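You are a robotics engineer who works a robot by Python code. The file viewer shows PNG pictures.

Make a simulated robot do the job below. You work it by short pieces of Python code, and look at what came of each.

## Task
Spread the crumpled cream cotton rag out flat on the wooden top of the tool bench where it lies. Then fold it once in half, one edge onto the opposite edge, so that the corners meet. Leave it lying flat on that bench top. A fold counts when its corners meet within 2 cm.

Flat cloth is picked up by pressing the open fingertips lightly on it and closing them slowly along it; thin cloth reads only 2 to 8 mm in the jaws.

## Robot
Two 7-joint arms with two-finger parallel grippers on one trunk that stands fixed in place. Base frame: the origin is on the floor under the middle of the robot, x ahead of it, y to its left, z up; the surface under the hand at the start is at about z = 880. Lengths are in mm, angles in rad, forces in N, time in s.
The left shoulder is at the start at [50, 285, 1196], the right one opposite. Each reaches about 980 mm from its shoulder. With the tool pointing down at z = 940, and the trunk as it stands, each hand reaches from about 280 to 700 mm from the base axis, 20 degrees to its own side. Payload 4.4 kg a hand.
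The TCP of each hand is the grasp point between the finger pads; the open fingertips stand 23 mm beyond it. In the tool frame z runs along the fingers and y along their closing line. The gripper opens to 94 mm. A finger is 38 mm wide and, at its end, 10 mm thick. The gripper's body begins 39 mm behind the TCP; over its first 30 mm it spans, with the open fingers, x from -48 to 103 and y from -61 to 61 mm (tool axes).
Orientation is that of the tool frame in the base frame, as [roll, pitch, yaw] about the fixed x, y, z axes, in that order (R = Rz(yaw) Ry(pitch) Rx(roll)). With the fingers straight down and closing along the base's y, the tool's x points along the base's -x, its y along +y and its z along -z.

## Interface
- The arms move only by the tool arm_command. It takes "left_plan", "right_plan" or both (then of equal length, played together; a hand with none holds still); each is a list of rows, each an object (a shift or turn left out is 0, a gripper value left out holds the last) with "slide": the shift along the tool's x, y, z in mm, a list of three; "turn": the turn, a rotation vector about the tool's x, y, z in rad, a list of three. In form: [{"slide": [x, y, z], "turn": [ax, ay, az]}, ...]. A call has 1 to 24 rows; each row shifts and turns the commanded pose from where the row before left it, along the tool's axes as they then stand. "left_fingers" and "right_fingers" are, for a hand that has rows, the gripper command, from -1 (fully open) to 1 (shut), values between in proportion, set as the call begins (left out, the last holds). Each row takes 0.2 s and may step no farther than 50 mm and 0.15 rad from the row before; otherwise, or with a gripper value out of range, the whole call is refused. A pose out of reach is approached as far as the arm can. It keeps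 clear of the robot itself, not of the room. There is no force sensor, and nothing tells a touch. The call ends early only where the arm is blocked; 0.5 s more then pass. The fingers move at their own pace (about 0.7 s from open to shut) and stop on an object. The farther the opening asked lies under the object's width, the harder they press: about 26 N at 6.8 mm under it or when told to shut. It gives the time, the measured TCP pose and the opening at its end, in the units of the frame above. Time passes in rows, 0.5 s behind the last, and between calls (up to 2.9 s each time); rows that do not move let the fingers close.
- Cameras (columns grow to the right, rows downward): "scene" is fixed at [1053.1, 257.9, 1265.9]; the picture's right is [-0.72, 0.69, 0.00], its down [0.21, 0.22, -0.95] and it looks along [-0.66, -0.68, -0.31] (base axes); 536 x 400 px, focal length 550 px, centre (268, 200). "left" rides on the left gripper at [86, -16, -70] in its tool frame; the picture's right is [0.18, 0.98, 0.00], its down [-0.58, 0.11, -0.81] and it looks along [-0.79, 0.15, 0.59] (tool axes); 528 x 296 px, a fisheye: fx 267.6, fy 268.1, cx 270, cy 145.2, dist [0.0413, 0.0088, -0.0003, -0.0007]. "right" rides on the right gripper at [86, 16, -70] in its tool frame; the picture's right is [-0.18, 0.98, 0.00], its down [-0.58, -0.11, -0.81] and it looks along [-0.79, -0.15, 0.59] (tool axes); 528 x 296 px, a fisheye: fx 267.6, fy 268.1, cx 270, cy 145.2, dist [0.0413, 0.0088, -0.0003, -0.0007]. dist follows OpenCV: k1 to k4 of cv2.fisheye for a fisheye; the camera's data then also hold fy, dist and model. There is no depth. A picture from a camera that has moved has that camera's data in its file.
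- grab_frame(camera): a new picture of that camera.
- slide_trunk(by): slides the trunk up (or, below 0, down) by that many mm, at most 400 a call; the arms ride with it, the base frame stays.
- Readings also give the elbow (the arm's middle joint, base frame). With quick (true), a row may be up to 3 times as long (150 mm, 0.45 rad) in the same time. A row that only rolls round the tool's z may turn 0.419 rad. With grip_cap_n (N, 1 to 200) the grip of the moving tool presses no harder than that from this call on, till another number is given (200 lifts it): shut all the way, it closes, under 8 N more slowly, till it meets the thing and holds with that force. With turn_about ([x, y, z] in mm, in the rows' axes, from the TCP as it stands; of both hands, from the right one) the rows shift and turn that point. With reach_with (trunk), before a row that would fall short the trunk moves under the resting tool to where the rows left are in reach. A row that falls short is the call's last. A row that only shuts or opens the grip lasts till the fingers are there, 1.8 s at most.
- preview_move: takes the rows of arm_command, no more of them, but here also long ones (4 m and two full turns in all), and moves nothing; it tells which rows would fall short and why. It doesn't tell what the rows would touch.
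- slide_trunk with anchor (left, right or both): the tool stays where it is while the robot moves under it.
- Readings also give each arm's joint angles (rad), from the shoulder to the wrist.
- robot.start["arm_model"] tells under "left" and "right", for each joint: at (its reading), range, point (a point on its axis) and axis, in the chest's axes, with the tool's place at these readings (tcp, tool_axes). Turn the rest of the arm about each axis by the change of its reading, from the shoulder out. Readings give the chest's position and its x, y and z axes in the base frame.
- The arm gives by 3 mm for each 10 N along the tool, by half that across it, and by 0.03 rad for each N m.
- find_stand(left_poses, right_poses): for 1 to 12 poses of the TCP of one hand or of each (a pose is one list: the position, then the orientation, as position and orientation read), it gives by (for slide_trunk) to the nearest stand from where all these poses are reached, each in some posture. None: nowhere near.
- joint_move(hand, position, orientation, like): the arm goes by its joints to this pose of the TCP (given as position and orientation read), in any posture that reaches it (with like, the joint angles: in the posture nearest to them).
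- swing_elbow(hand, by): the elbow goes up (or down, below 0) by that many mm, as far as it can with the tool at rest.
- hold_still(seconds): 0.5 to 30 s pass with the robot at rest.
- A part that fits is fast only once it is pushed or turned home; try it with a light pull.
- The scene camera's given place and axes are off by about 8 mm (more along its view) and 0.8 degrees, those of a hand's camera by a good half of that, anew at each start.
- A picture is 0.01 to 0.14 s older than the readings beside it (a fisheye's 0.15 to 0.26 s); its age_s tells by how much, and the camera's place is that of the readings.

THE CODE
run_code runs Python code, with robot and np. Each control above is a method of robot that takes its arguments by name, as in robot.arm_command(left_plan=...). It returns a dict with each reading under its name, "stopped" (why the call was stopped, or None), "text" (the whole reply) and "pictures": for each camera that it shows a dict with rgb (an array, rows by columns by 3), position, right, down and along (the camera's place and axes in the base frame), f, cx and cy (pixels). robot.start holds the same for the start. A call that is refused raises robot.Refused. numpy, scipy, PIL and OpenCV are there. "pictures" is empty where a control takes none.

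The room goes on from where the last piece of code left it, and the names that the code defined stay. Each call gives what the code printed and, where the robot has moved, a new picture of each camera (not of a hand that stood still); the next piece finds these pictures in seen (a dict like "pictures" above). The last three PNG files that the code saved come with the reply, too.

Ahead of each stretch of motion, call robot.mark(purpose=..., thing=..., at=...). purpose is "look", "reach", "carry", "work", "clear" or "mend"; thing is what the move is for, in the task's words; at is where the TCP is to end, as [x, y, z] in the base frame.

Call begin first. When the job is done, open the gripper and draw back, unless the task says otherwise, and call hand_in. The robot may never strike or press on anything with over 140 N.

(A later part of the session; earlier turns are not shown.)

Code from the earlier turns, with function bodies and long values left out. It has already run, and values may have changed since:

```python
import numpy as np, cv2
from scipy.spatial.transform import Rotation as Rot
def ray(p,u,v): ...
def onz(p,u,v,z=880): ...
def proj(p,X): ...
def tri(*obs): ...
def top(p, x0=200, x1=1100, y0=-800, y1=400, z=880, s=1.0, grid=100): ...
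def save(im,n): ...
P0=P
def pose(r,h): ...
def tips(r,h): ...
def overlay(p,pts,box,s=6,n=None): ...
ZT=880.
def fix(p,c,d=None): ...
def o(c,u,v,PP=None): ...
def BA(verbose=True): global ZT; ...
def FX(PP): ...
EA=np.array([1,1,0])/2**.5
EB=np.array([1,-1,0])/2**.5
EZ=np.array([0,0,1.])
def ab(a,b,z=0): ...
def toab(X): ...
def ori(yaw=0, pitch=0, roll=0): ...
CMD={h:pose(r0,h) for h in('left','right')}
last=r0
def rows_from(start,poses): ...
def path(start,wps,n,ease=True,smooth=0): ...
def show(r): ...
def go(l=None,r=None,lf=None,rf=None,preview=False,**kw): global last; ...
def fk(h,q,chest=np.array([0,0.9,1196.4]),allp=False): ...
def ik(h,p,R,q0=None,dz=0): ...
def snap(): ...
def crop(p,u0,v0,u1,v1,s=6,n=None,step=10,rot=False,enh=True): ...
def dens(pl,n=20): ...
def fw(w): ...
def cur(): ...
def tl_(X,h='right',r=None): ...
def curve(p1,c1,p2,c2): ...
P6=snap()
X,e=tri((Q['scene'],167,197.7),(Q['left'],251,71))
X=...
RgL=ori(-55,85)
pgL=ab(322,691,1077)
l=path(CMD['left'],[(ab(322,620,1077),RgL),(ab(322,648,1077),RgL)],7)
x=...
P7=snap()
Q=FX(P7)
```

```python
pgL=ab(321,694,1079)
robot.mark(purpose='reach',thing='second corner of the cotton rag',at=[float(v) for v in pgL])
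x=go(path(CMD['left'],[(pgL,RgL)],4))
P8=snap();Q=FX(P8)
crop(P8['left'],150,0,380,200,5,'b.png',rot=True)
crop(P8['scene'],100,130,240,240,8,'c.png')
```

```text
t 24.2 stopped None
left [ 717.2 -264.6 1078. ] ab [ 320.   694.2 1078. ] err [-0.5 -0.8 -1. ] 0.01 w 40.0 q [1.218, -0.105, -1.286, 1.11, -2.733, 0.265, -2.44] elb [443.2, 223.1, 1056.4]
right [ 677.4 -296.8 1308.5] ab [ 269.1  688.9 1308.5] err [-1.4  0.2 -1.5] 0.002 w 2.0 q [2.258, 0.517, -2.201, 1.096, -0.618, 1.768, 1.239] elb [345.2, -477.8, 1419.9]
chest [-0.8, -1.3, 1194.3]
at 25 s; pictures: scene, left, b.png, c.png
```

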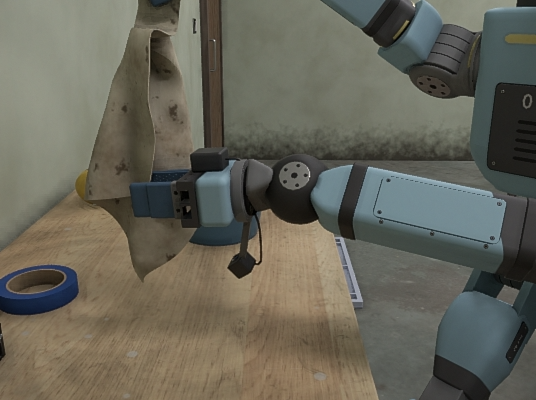

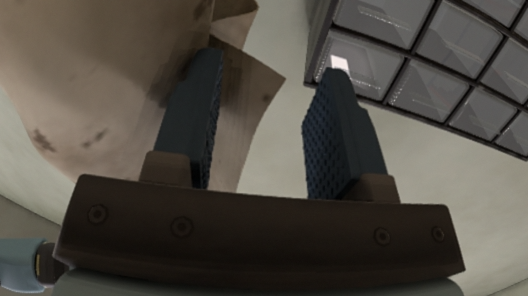

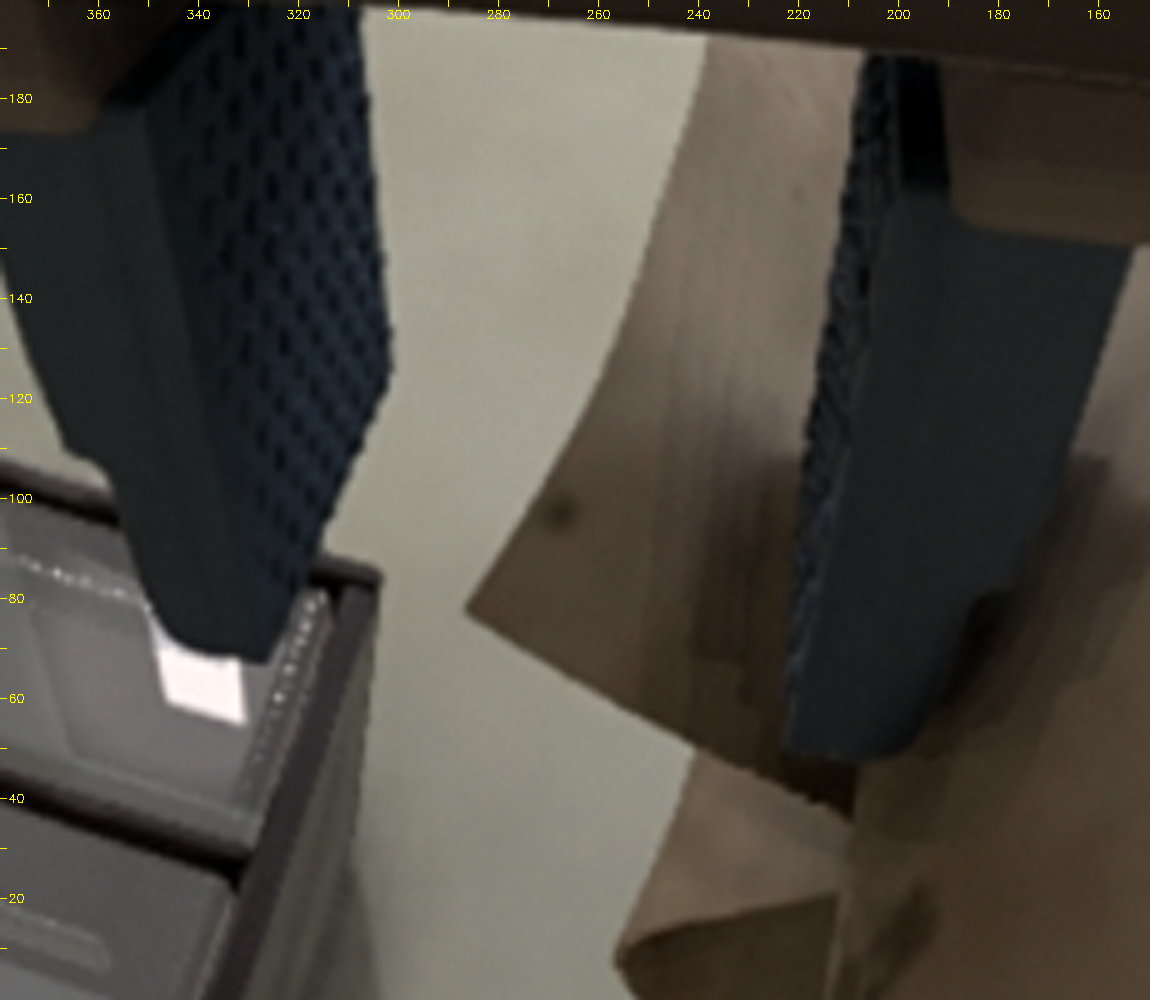

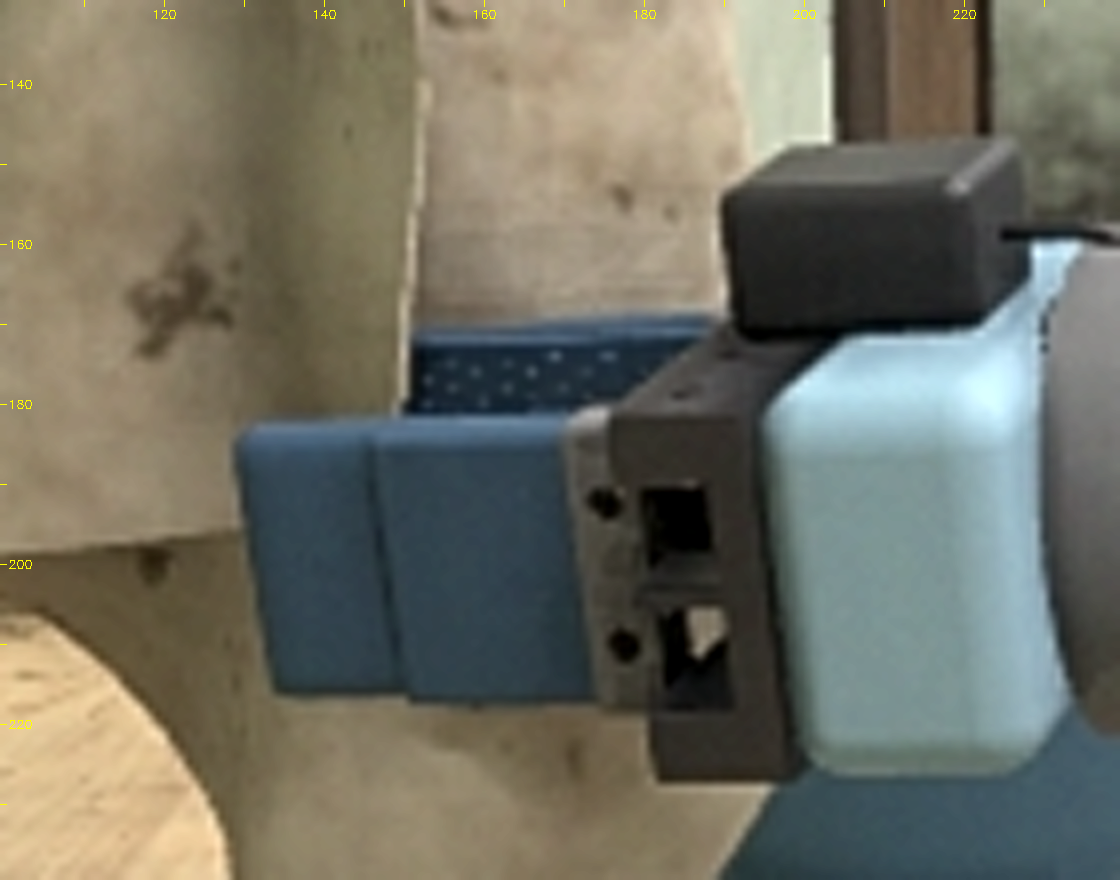

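```python
print('edge up');curve(Q['scene'],[(149.3,181),(150,172),(151,160),(152,145)],Q['left'],[(286,78),(272,98),(261,119),(253,141),(246,165),(239,188)])
for z in (1068,1071,1074):
    X=onz(Q['left'],286,78,z);print(toab(X),tl_(X,'left'),proj(Q['scene'],X).round(1))
print('hem');curve(Q['scene'],[(129,195.5),(122,196),(115,197.5)],Q['left'],[(286,78),(260,61),(240,50),(222,41),(209,35)])
for k,X in tips(last,'left').items(): print(k,toab(X),proj(Q['left'],X).round(1),proj(Q['scene'],X).round(1))
```

```text
edge up
(149.3, 181) ab [ 316.1  706.7 1091.1] [0.2, 0.2] [253.8 138.8]
(150, 172) ab [ 315.4  705.4 1101.6] [0.1, 0.1] [248.8 155.4]
(151, 160) ab [ 314.5  703.8 1115.3] [0.2, 0.2] [243.2 174.2]
(152, 145) ab [ 313.1  703.4 1131.5] [2.1, 2.1] [239. 188.]
[ 323.   723.6 1068. ] [ 7.4  8.3 29.1] [134.9 201.7]
[ 323.2  728.3 1071. ] [ 4.   9.4 33.4] [130.6 199.3]
[ 323.3  733.  1074. ] [ 0.6 10.4 37.7] [126.3 196.8]
hem
(129, 195.5) ab [ 295.6  737.5 1066.7] [0.0, 0.0] [232.8  46.4]
(122, 196) ab [ 323.8  737.3 1075.9] [0.8, 0.8] [286.  78.]
(115, 197.5) ab [ 325.1  743.5 1076.9] [3.5, 3.5] [286.  78.]
(-1, -1) [ 295.9  714.7 1094.9] [214.9 121.5] [146.1 173. ]
(-1, 1) [ 296.5  711.4 1057.1] [219.   54.5] [151.  203.4]
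(1, -1) [ 335.2  722.1 1094.9] [297.2 131.1] [131.8 182.3]
(1, 1) [ 335.8  718.8 1057. ] [322.7  70.2] [137.2 214.4]
at 25 s; pictures: none, as the robot has not moved
```

```python
def about(p,c,deg): return c+Rot.from_euler('z',deg,degrees=True).apply(p-c)
c=ab(296,713,1310);p0=CMD['right'][0]
n=7;t=np.arange(1,n+1)/n;t=.5*t+.5*(.5-.5*np.cos(np.pi*t))
r=[(about(p0,c,35*s)+ab(0,3)*s,ori(135+35*s,20)) for s in t]
print(toab(r[-1][0]))
robot.mark(purpose='mend',thing='second corner of the cotton rag',at=[float(v) for v in r[-1][0]])
x=go(r=r)
P9=snap();Q=FX(P9)
crop(P9['left'],150,0,380,200,5,'b.png',rot=True)
crop(P9['scene'],80,110,240,260,7,'c.png')
```

```text
[ 261.5  712.1 1310. ]
t 26.5 stopped None
left [ 717.  -264.5 1079.1] ab [ 320.   694.  1079.1] err [-0.7 -0.7  0.1] 0.003 w 40.0 q [1.218, -0.103, -1.286, 1.112, -2.731, 0.267, -2.44] elb [440.4, 221.1, 1056.8]
right [ 688.7 -316.9 1309.9] ab [ 262.9  711.1 1309.9] err [ 0.3  1.7 -0.1] 0.002 w 2.0 q [2.182, 0.466, -2.124, 0.965, -0.796, 1.981, 0.606] elb [368.9, -457.6, 1404.8]
chest [-0.8, -0.9, 1194.4]
at 27 s; pictures: scene, right, b.png, c.png
```

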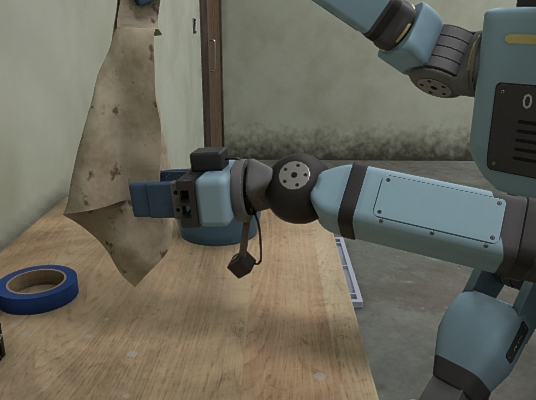

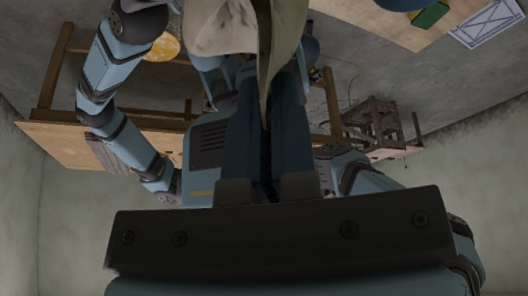

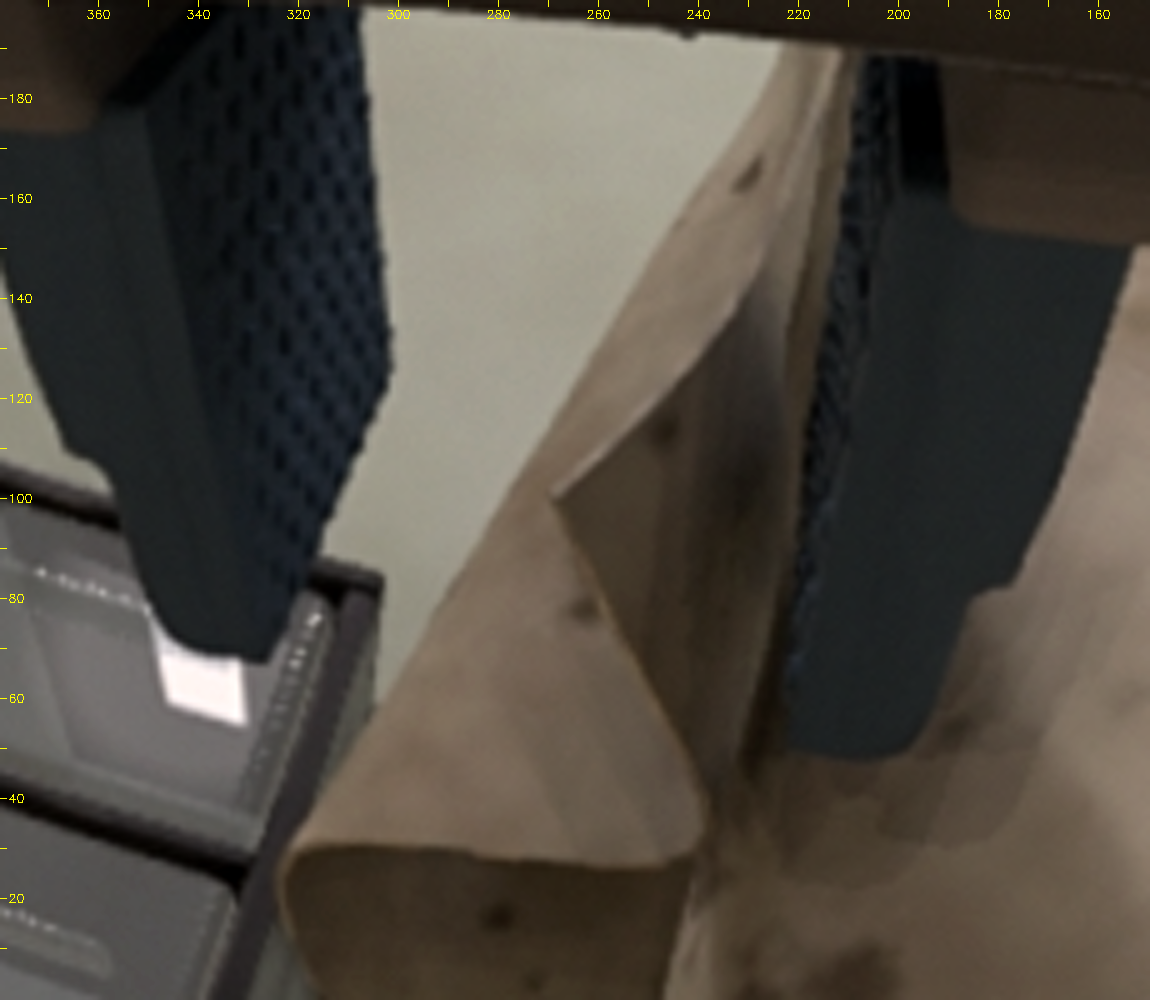

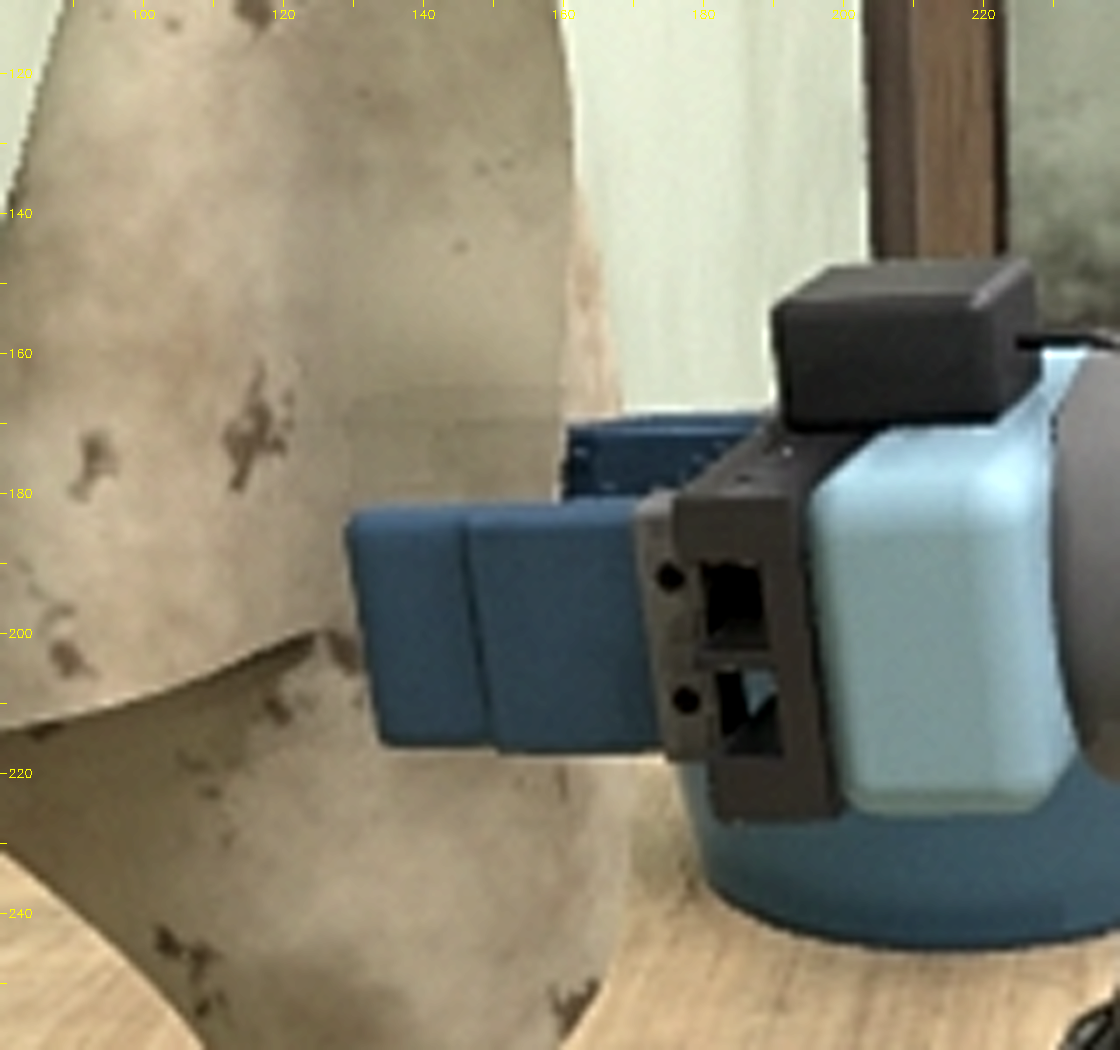

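```python
pg=CMD['left'][0]+RgL@np.array([-1,-8,2])
robot.mark(purpose='reach',thing='second corner of the cotton rag',at=[float(v) for v in pg])
x=go(path(CMD['left'],[(pg,RgL)],3),lf=1)
P10=snap();Q=FX(P10)
crop(P10['left'],150,0,380,200,5,'b.png',rot=True)
crop(P10['scene'],80,110,240,260,7,'c.png')
```

```text
t 27.9 stopped None
left [ 712.8 -270.8 1080.6] ab [ 312.5  695.5 1080.6] err [ 0.4 -0.8  0.8] 0.006 w 2.0 q [1.211, -0.117, -1.276, 1.112, -2.747, 0.279, -2.438] elb [441.4, 219.6, 1053.8]
right [ 688.7 -317.3 1309.8] ab [ 262.6  711.3 1309.8] err [ 0.3  1.3 -0.2] 0.002 w 2.0 q [2.182, 0.466, -2.124, 0.965, -0.796, 1.981, 0.607] elb [368.9, -457.6, 1404.8]
chest [-0.8, -1.2, 1194.4]
at 28 s; pictures: scene, left, b.png, c.png
```

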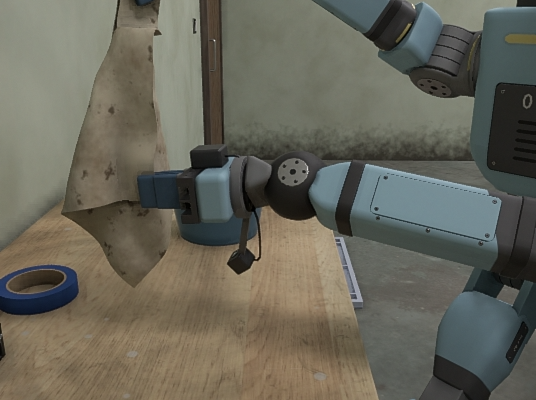

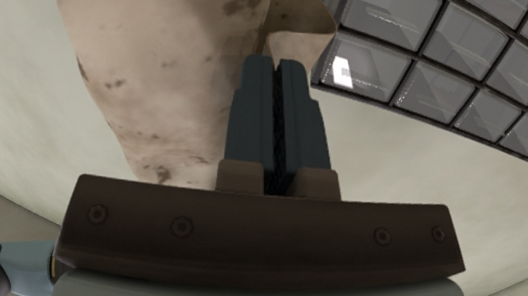

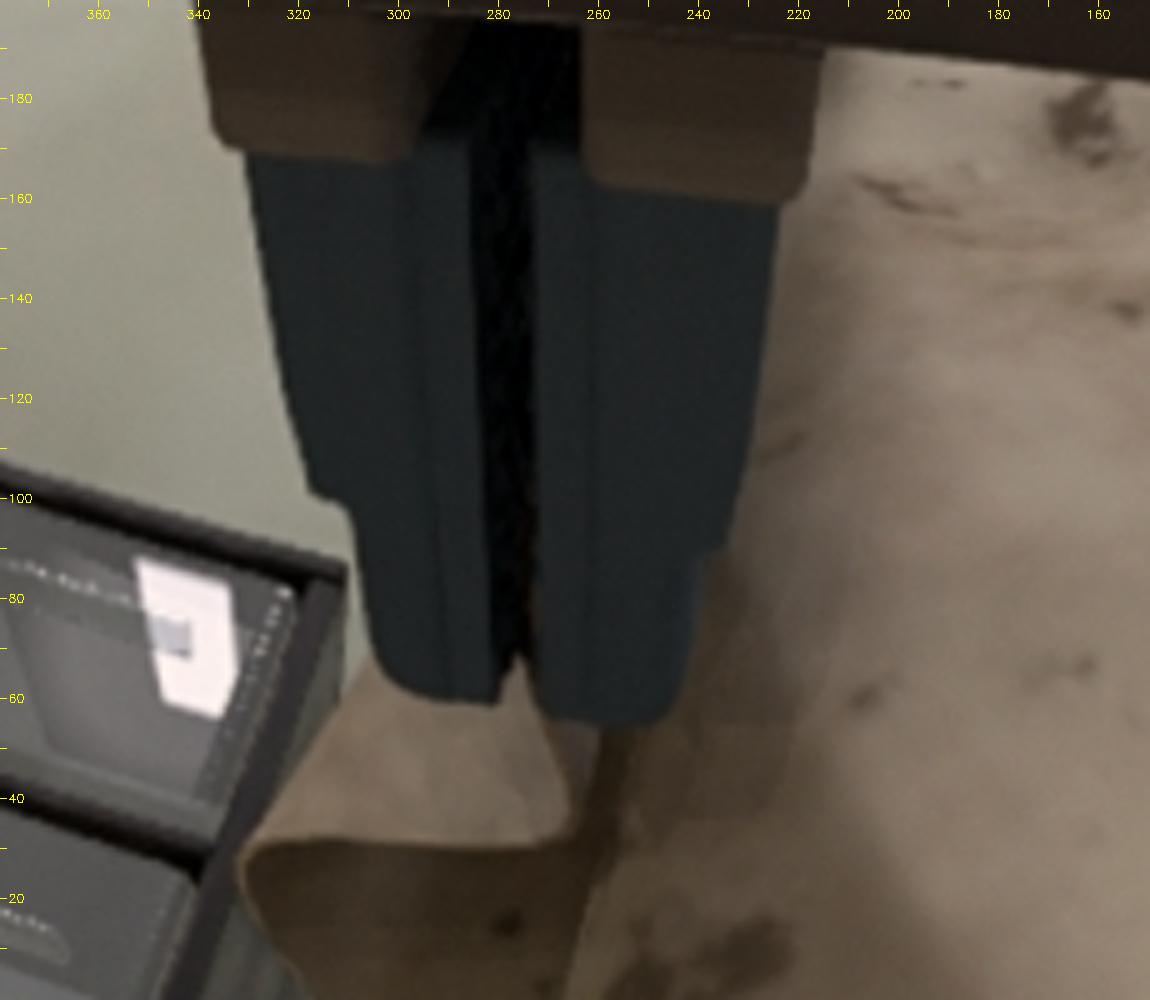

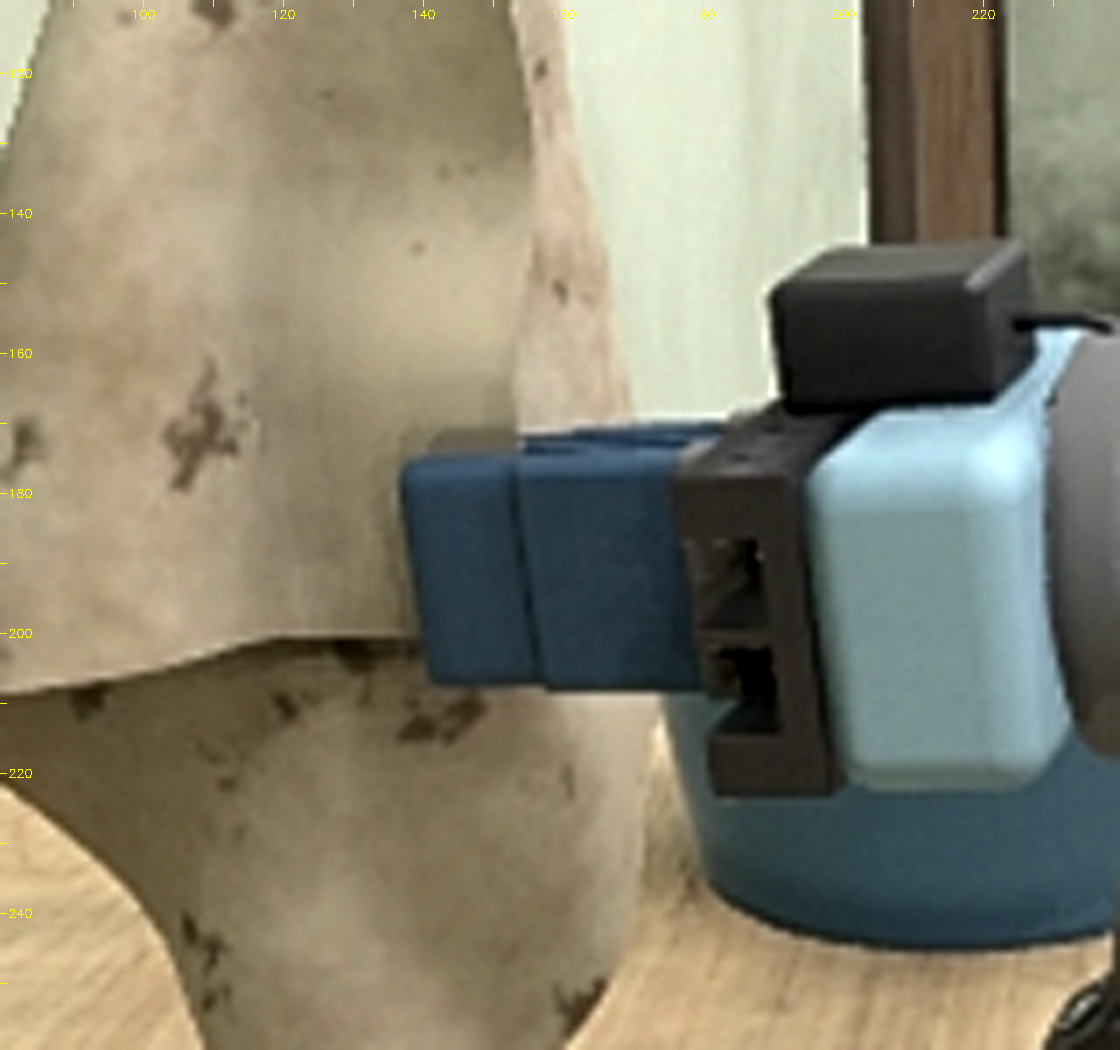

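```python
def ease(n): 
    t=np.arange(1,n+1)/n; return .4*t+.6*(.5-.5*np.cos(np.pi*t))
pl0,pr0=CMD['left'][0],CMD['right'][0]
pl1,pr1=ab(380,517,1215),ab(388,752,1232)
n=15;l=[];r=[]
d0,d1=pr0-pl0,pr1-pl1
for s in ease(n):
    pr_=pr0+(pr1-pr0)*np.array([s,s,s**1.5])
    d=d0+(d1-d0)*s;d=d/np.linalg.norm(d)*(np.linalg.norm(d0)*(1-s)+np.linalg.norm(d1)*s-18*np.sin(np.pi*s))
    l.append((pr_-d,ori(-55+10*s,85-70*s)));r.append((pr_,ori(170+55*s,20-15*s)))
print([toab(p) for p,_ in l[::3]])
robot.mark(purpose='work',thing='cotton rag',at=[float(v) for v in pl1])
x=go(l,r,preview=True)
if 'every row' in x['text']: x=go(l,r)
```

```text
[array([ 316. ,  688.2, 1081.8]), array([ 331.5,  650.2, 1093. ]), array([ 348.8,  587.8, 1123.3]), array([ 362.4,  538.2, 1172.3]), array([ 374.5,  520.2, 1205.5])]
every row is in reach
t 31.9 stopped None
left [ 634.4  -97.  1215.2] ab [ 380.   517.2 1215.2] err [ 0.1 -0.1  0.2] 0.005 w 2.0 q [1.775, 0.077, -1.421, 1.29, -1.534, 1.545, -2.695] elb [461.5, 298.1, 1280.4]
right [ 806.  -257.  1230.7] ab [ 388.2  751.7 1230.7] err [-0.1  0.4 -1.3] 0.006 w 2.0 q [1.96, 0.227, -2.042, 0.637, -1.093, 1.742, -0.447] elb [436.4, -362.9, 1348.3]
chest [0.4, 0.2, 1195.4]
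at 32 s; pictures: scene, right, left
```

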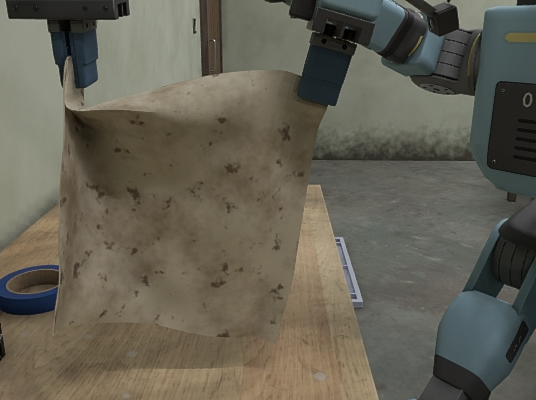

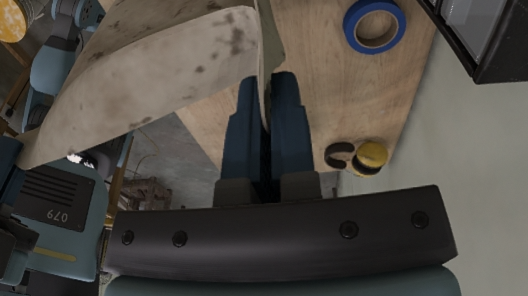

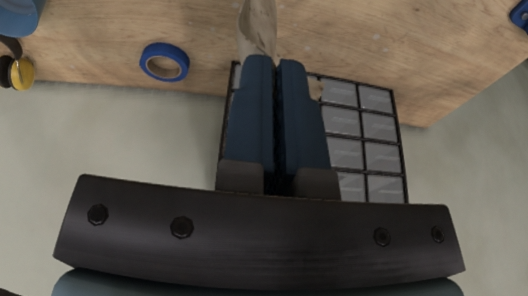

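```python
P11=snap();Q=FX(P11)
crop(P11['scene'],30,20,360,370,4,'a.png',step=20)
def ona(p,u,v,a):
    o_,d=ray(p,u,v);return o_+d*(a-o_@EA)/(d@EA)
for nm,uv in dict(A=(54,333),D=(279,340),mid=(165,324),Ctop=(298,74),top1=(250,71),top2=(200,77),top3=(150,92),top4=(100,104),top5=(80,104)).items(): print(nm,toab(ona(Q['scene'],*uv,380)))
crop(P11['right'],0,0,330,200,5,'b.png',rot=True)
```

```text
A [380.  812.8 929.1]
D [380.  556.6 921.6]
mid [380.  685.4 941.5]
Ctop [ 380.   539.9 1217.8]
top1 [ 380.   586.4 1220.7]
top2 [ 380.   635.1 1214.9]
top3 [ 380.   684.9 1200.5]
top4 [ 380.   735.3 1188.7]
top5 [ 380.   755.1 1188.7]
at 34 s; pictures: a.png, b.png
```

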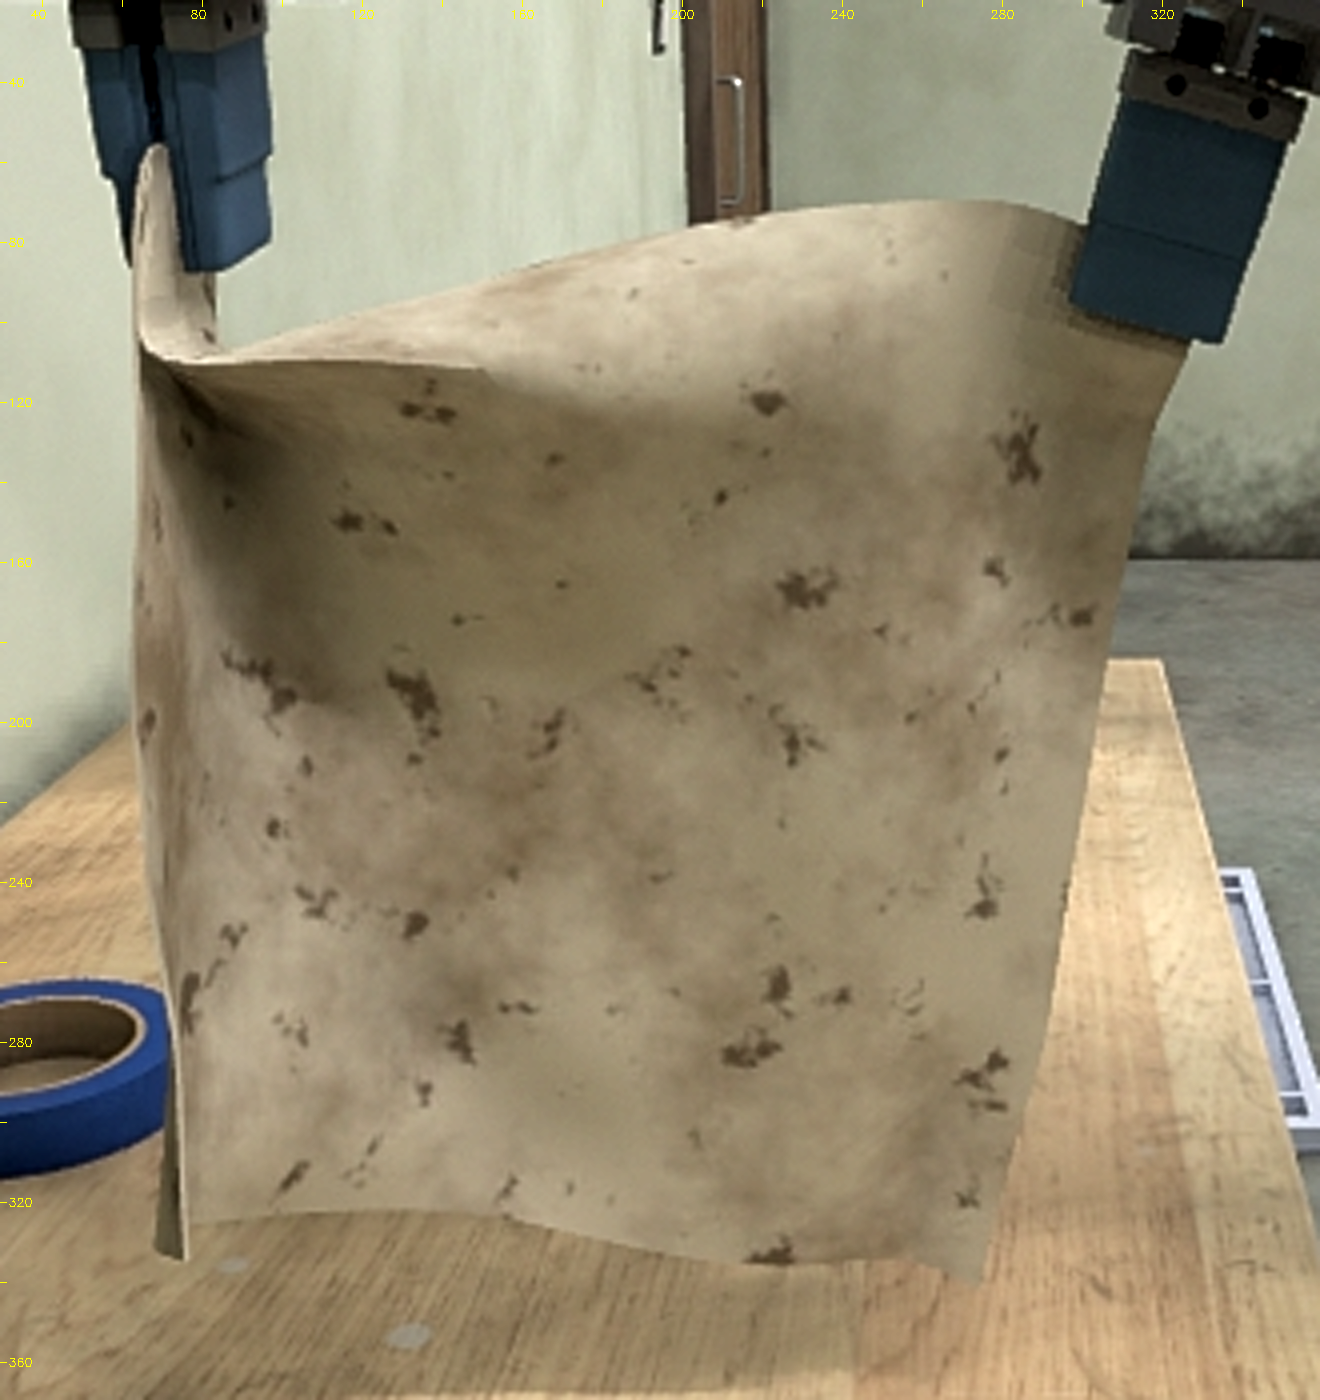

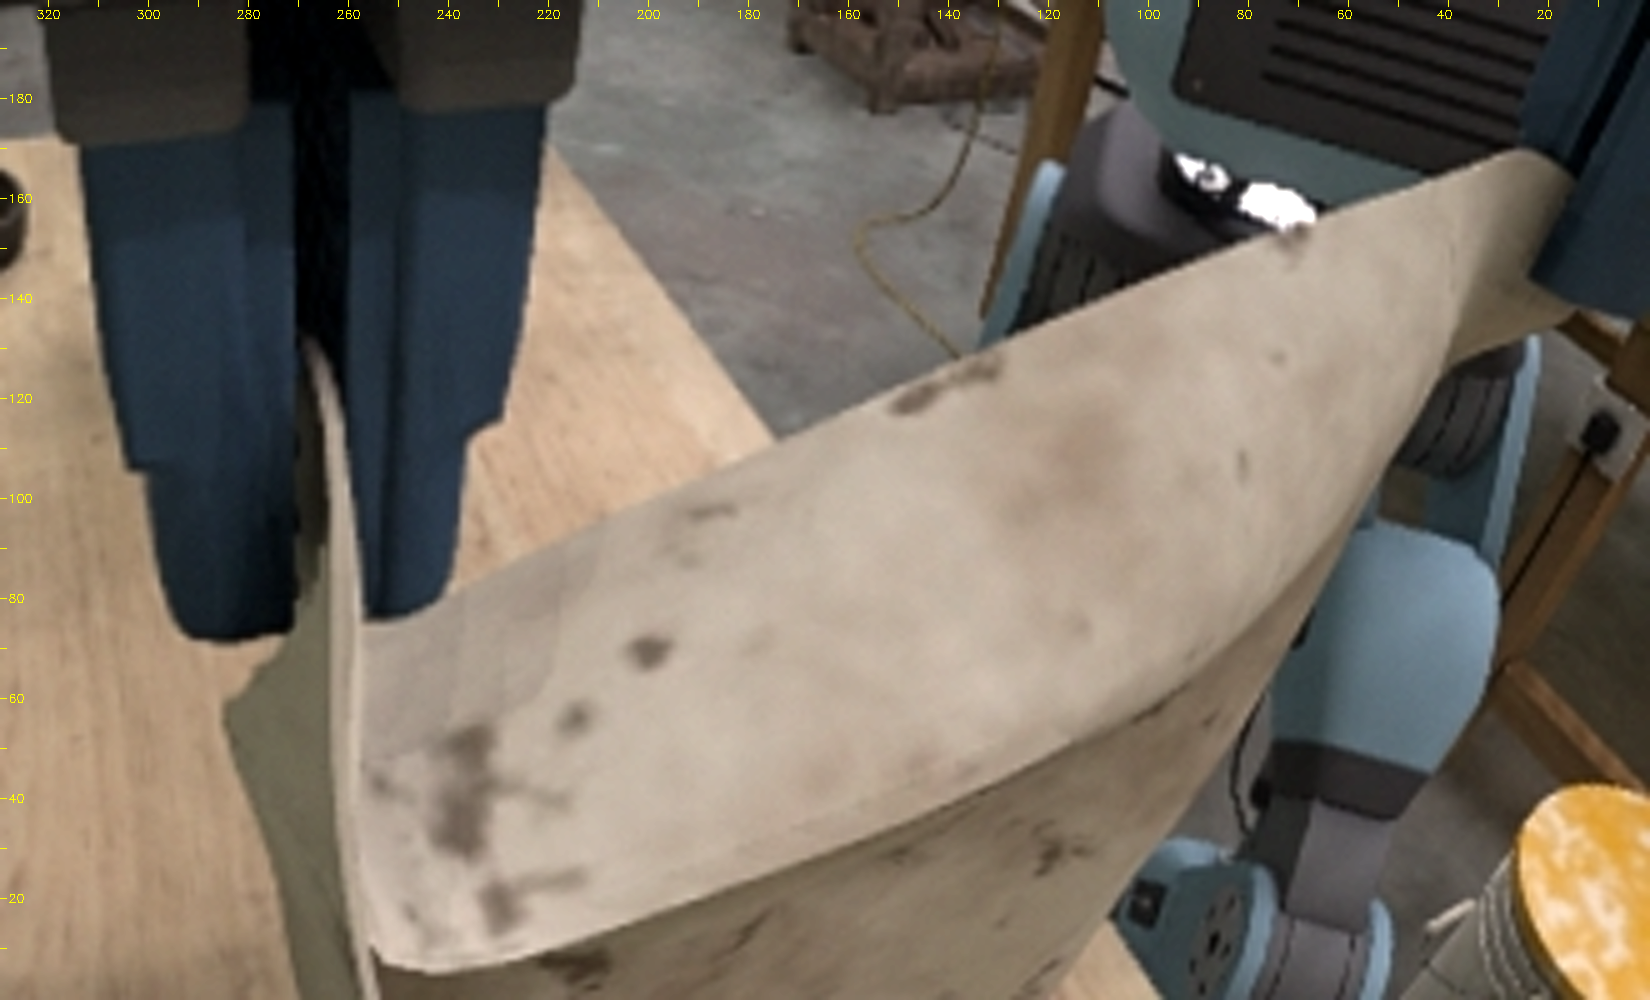

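```python
sc=[(301,76),(290,72),(275,69.5),(250,70.5),(215,74.5),(180,81),(150,88.5),(120,97),(100,103),(84,107)]
rc=[(14,165),(22,170),(30,168.5),(65,156),(100,143),(140,128),(175,112),(210,96),(240,81),(256,75)]
pts=[];D=dens(rc,15)
for uv in sc:
    best=min(((tri((Q['scene'],*uv),(Q['right'],*w)),w) for w in D),key=lambda t:t[0][1][0]);pts.append(best[0][0]);print(uv,toab(best[0][0]),best[0][1],best[1].round())
print(np.linalg.norm(np.diff(pts,axis=0),axis=1).sum())
print('bench edge',[toab(onz(Q['scene'],*uv,ZT)) for uv in[(378,398),(358,322),(334,238),(320.5,185)]])
Q0=FX(P0)
print('bowl',toab(onz(Q0['scene'],220,245,ZT)),'rim',[toab(onz(Q0['scene'],*uv,z)) for z in(950,965) for uv in[(215,206),(170,194),(265,191),(218,179)]])
print('tape',toab(onz(Q0['right'],275,114.5,ZT)),'cab',toab(onz(Q0['right'],348,161,ZT)))
for a in(60,80,100):
    print(a,[int(ik('left',ab(a,b,905),ori(-45,p),last['left_joint angles'])[1]) for b in(500,520) for p in(0,15)])
for yaw,pit,roll in[(180,10,0),(180,20,0),(170,15,0),(200,10,0)]:
    print(yaw,pit,[int(ik('right',ab(a,775,z),ori(yaw,pit,roll),last['right_joint angles'])[1]) for a,z in[(390,1210),(370,1190),(350,1160),(250,1030),(100,910)]])
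```

```text
(301, 76) [ 377.3  536.8 1215.6] [0.0, 0.0] [ 17. 167.]
(290, 72) [ 376.7  547.6 1219.3] [0.1, 0.1] [ 22. 170.]
(275, 69.5) [ 381.4  562.2 1222.2] [0.0, 0.0] [ 25. 169.]
(250, 70.5) [ 384.   586.1 1221.8] [0.3, 0.3] [ 39. 165.]
(215, 74.5) [ 384.9  619.9 1217.8] [0.0, 0.0] [ 70. 154.]
(180, 81) [ 384.7  654.  1211.6] [0.0, 0.0] [111. 139.]
(150, 88.5) [ 384.9  683.4 1204.7] [0.3, 0.3] [154. 122.]
(120, 97) [ 386.1  713.3 1196.3] [0.2, 0.2] [205.  98.]
(100, 103) [ 388.6  732.6 1190.8] [0.2, 0.2] [240.  81.]
(84, 107) [ 392.3  744.3 1189.4] [3.2, 3.2] [256.  75.]
213.63137310779496
bench edge [array([425.9, 449.8, 879.5]), array([268.7, 448.7, 879.5]), array([-32.2, 450.2, 879.5]), array([-379.6,  447.7,  879.5])]
bowl [  3.4 660.5 879.5] rim [array([ -9. , 668.7, 950. ]), array([-79.7, 762.4, 950. ]), array([-100.8,  580.3,  950. ]), array([-185. ,  680.4,  950. ]), array([ 35.1, 663.7, 965. ]), array([-32.3, 753. , 965. ]), array([-52.4, 579.5, 965. ]), array([-132.7,  674.9,  965. ])]
tape [167.7 864.9 879.5] cab [353.2 889.9 879.5]
60 [22, 0, 34, 9]
80 [9, 0, 22, 0]
100 [0, 0, 10, 0]
180 10 [0, 0, 0, 0, 0]
180 20 [24, 8, 0, 0, 0]
170 15 [11, 0, 0, 0, 0]
200 10 [0, 0, 0, 0, 0]
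at 34 s; pictures: none, as the robot has not moved
```

```python
pl1,pr1=ab(385,508,1195),ab(395,769,1214)
robot.mark(purpose='work',thing='cotton rag',at=[float(v) for v in pl1])
l=path(CMD['left'],[(pl1,ori(-45,10))],8);r=path(CMD['right'],[(pr1,ori(180,10))],8)
x=go(l,r,preview=True)
if 'every row' in x['text']: x=go(l,r)
P12=snap();Q=FX(P12)
crop(P12['scene'],0,40,360,400,3,'a.png',step=20)
```

```text
every row is in reach
t 35.8 stopped None
left [ 634.1  -88.  1194.5] ab [ 386.2  510.6 1194.5] err [ 2.7 -1.  -0.5] 0.007 w 2.0 q [1.759, 0.072, -1.442, 1.272, -1.504, 1.599, -2.714] elb [463.7, 293.2, 1273.6]
right [ 821.9 -261.4 1213.3] ab [ 396.3  766.  1213.3] err [-1.2  3.1 -0.7] 0.008 w 3.4 q [1.82, 0.028, -2.07, 0.127, -1.035, 1.939, 0.089] elb [459.5, -277.3, 1287.8]
chest [1.6, -0.1, 1194.9]
at 36 s; pictures: scene, right, left, a.png
```

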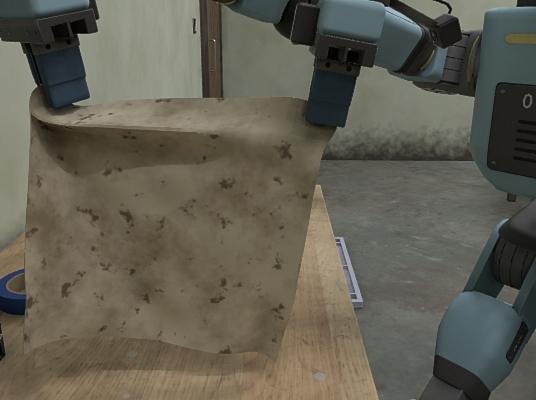

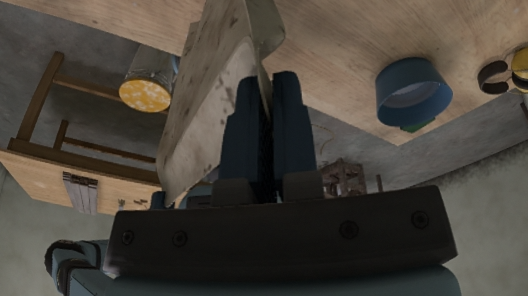

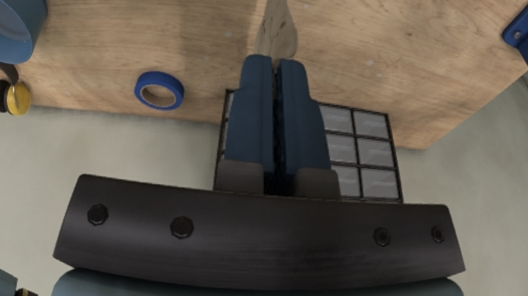

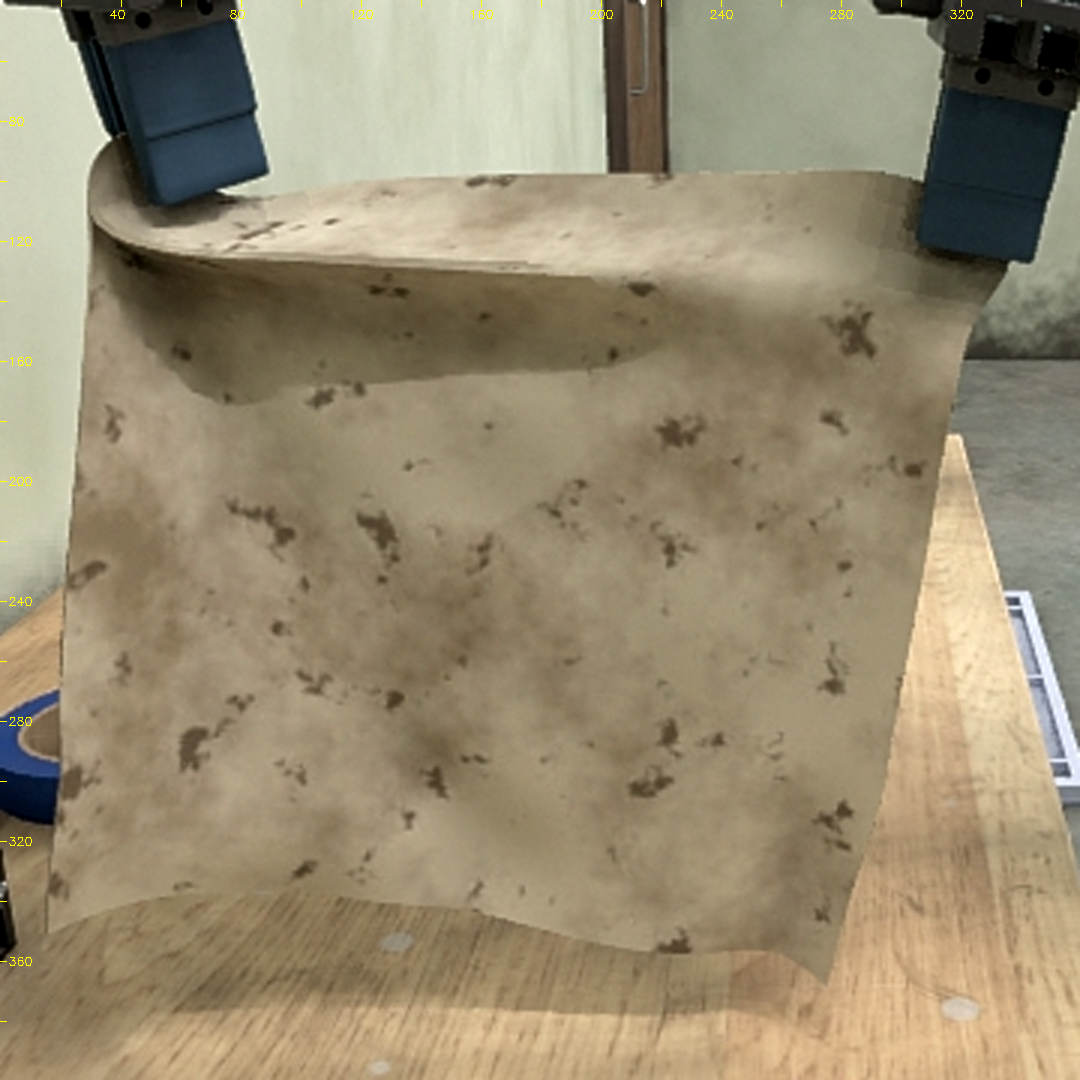

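```python
n=19;l=[];r=[]
for s in ease(n):
    a=385-(385-88)*s
    z=np.interp(s,[0,.08,.2,.9,1],[1195,1168,1138,935,914])
    k=min(1,s/.08)
    l.append((ab(a,508,z),ori(-45,10+5*s)))
    r.append((ab(a+10,769-12*k-3*s,z+19*(1-s)),ori(180+25*s,10)))
robot.mark(purpose='work',thing='cotton rag',at=[float(v) for v in l[-1][0]])
x=go(l,r,preview=True)
if 'every row' in x['text']: x=go(l,r)
P13=snap();Q=FX(P13)
crop(P13['scene'],20,200,360,400,4,'a.png',step=20)
```

```text
every row is in reach
t 40.7 stopped None
left [ 421.3 -297.5  913.9] ab [ 87.5 508.3 913.9] err [-0.1 -0.5 -0.1] 0.007 w 2.0 q [1.435, -0.346, -1.768, 1.361, -1.89, 1.251, -2.149] elb [436.7, 126.3, 1138.9]
right [ 601.3 -464.   915. ] ab [ 97.1 753.3 915. ] err [-1.2 -0.1  1. ] 0.004 w 1.9 q [1.751, 0.969, -2.135, 1.557, -1.44, 1.33, 0.093] elb [302.3, -619.2, 1231.8]
chest [-0.7, -0.9, 1198.2]
at 41 s; pictures: scene, right, left, a.png
```

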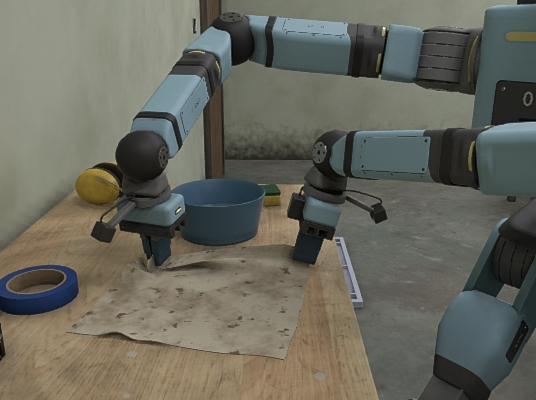

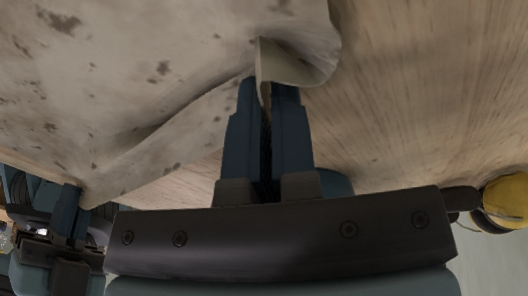

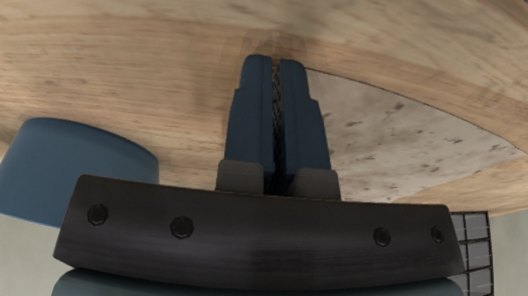

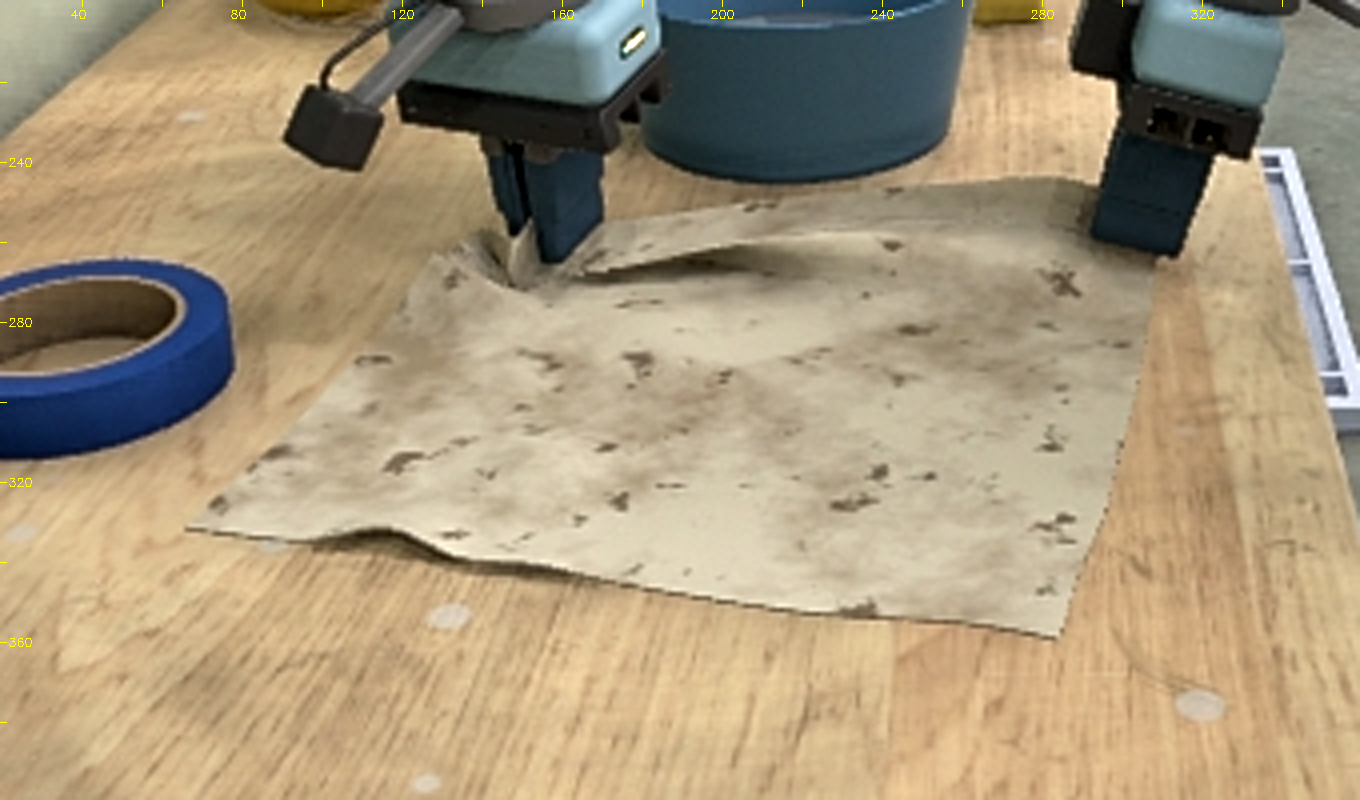

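```python
def topab(p,a0=-50,a1=500,b0=430,b1=900,z=None,s=2.,grid=50,enh=True):
    # up = +b (far), left = +a : as seen from the robot's side
    z=ZT+1.5 if z is None else z
    H=int((b1-b0)*s);W=int((a1-a0)*s)
    bs=b1-(np.arange(H)+.5)/s; as_=a1-(np.arange(W)+.5)/s
    X=as_[None,:,None]*EA+bs[:,None,None]*EB+z*EZ
    uv=np.nan_to_num(proj(p,X),nan=-10).astype(np.float32)
    im=np.ascontiguousarray(cv2.remap(p['rgb'],uv[...,0],uv[...,1],cv2.INTER_CUBIC))
    if enh: im=np.clip(im.astype(float)*240/np.percentile(im,99.5),0,255).astype(np.uint8)
    if grid:
      for b in range(int(np.ceil(b0/grid)*grid),int(b1)+1,grid):
        for a in range(int(np.ceil(a0/grid)*grid),int(a1)+1,grid):
            cv2.drawMarker(im,(int((a1-a)*s),int((b1-b)*s)),(0,255,255),cv2.MARKER_CROSS,7,1)
        cv2.putText(im,str(b),(2,int((b1-b)*s)+4),0,.45,(255,0,0),1)
      for a in range(int(np.ceil(a0/grid)*grid),int(a1)+1,grid):
        cv2.putText(im,str(a),(int((a1-a)*s)-15,12),0,.45,(255,0,0),1)
    return im
save(topab(Q['scene']),'a.png')
crop(P13['right'],60,0,380,220,5,'b.png',rot=True,step=20)
A_=onz(Q['scene'],66.5,331.7,881);D_=onz(Q['scene'],284.3,359,881)
print(toab(A_),toab(D_),np.linalg.norm(A_-D_))
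```

```text
[299.3 833.2 881. ] [357.3 549.9 881. ] 289.1699311921268
at 41 s; pictures: a.png, b.png
```

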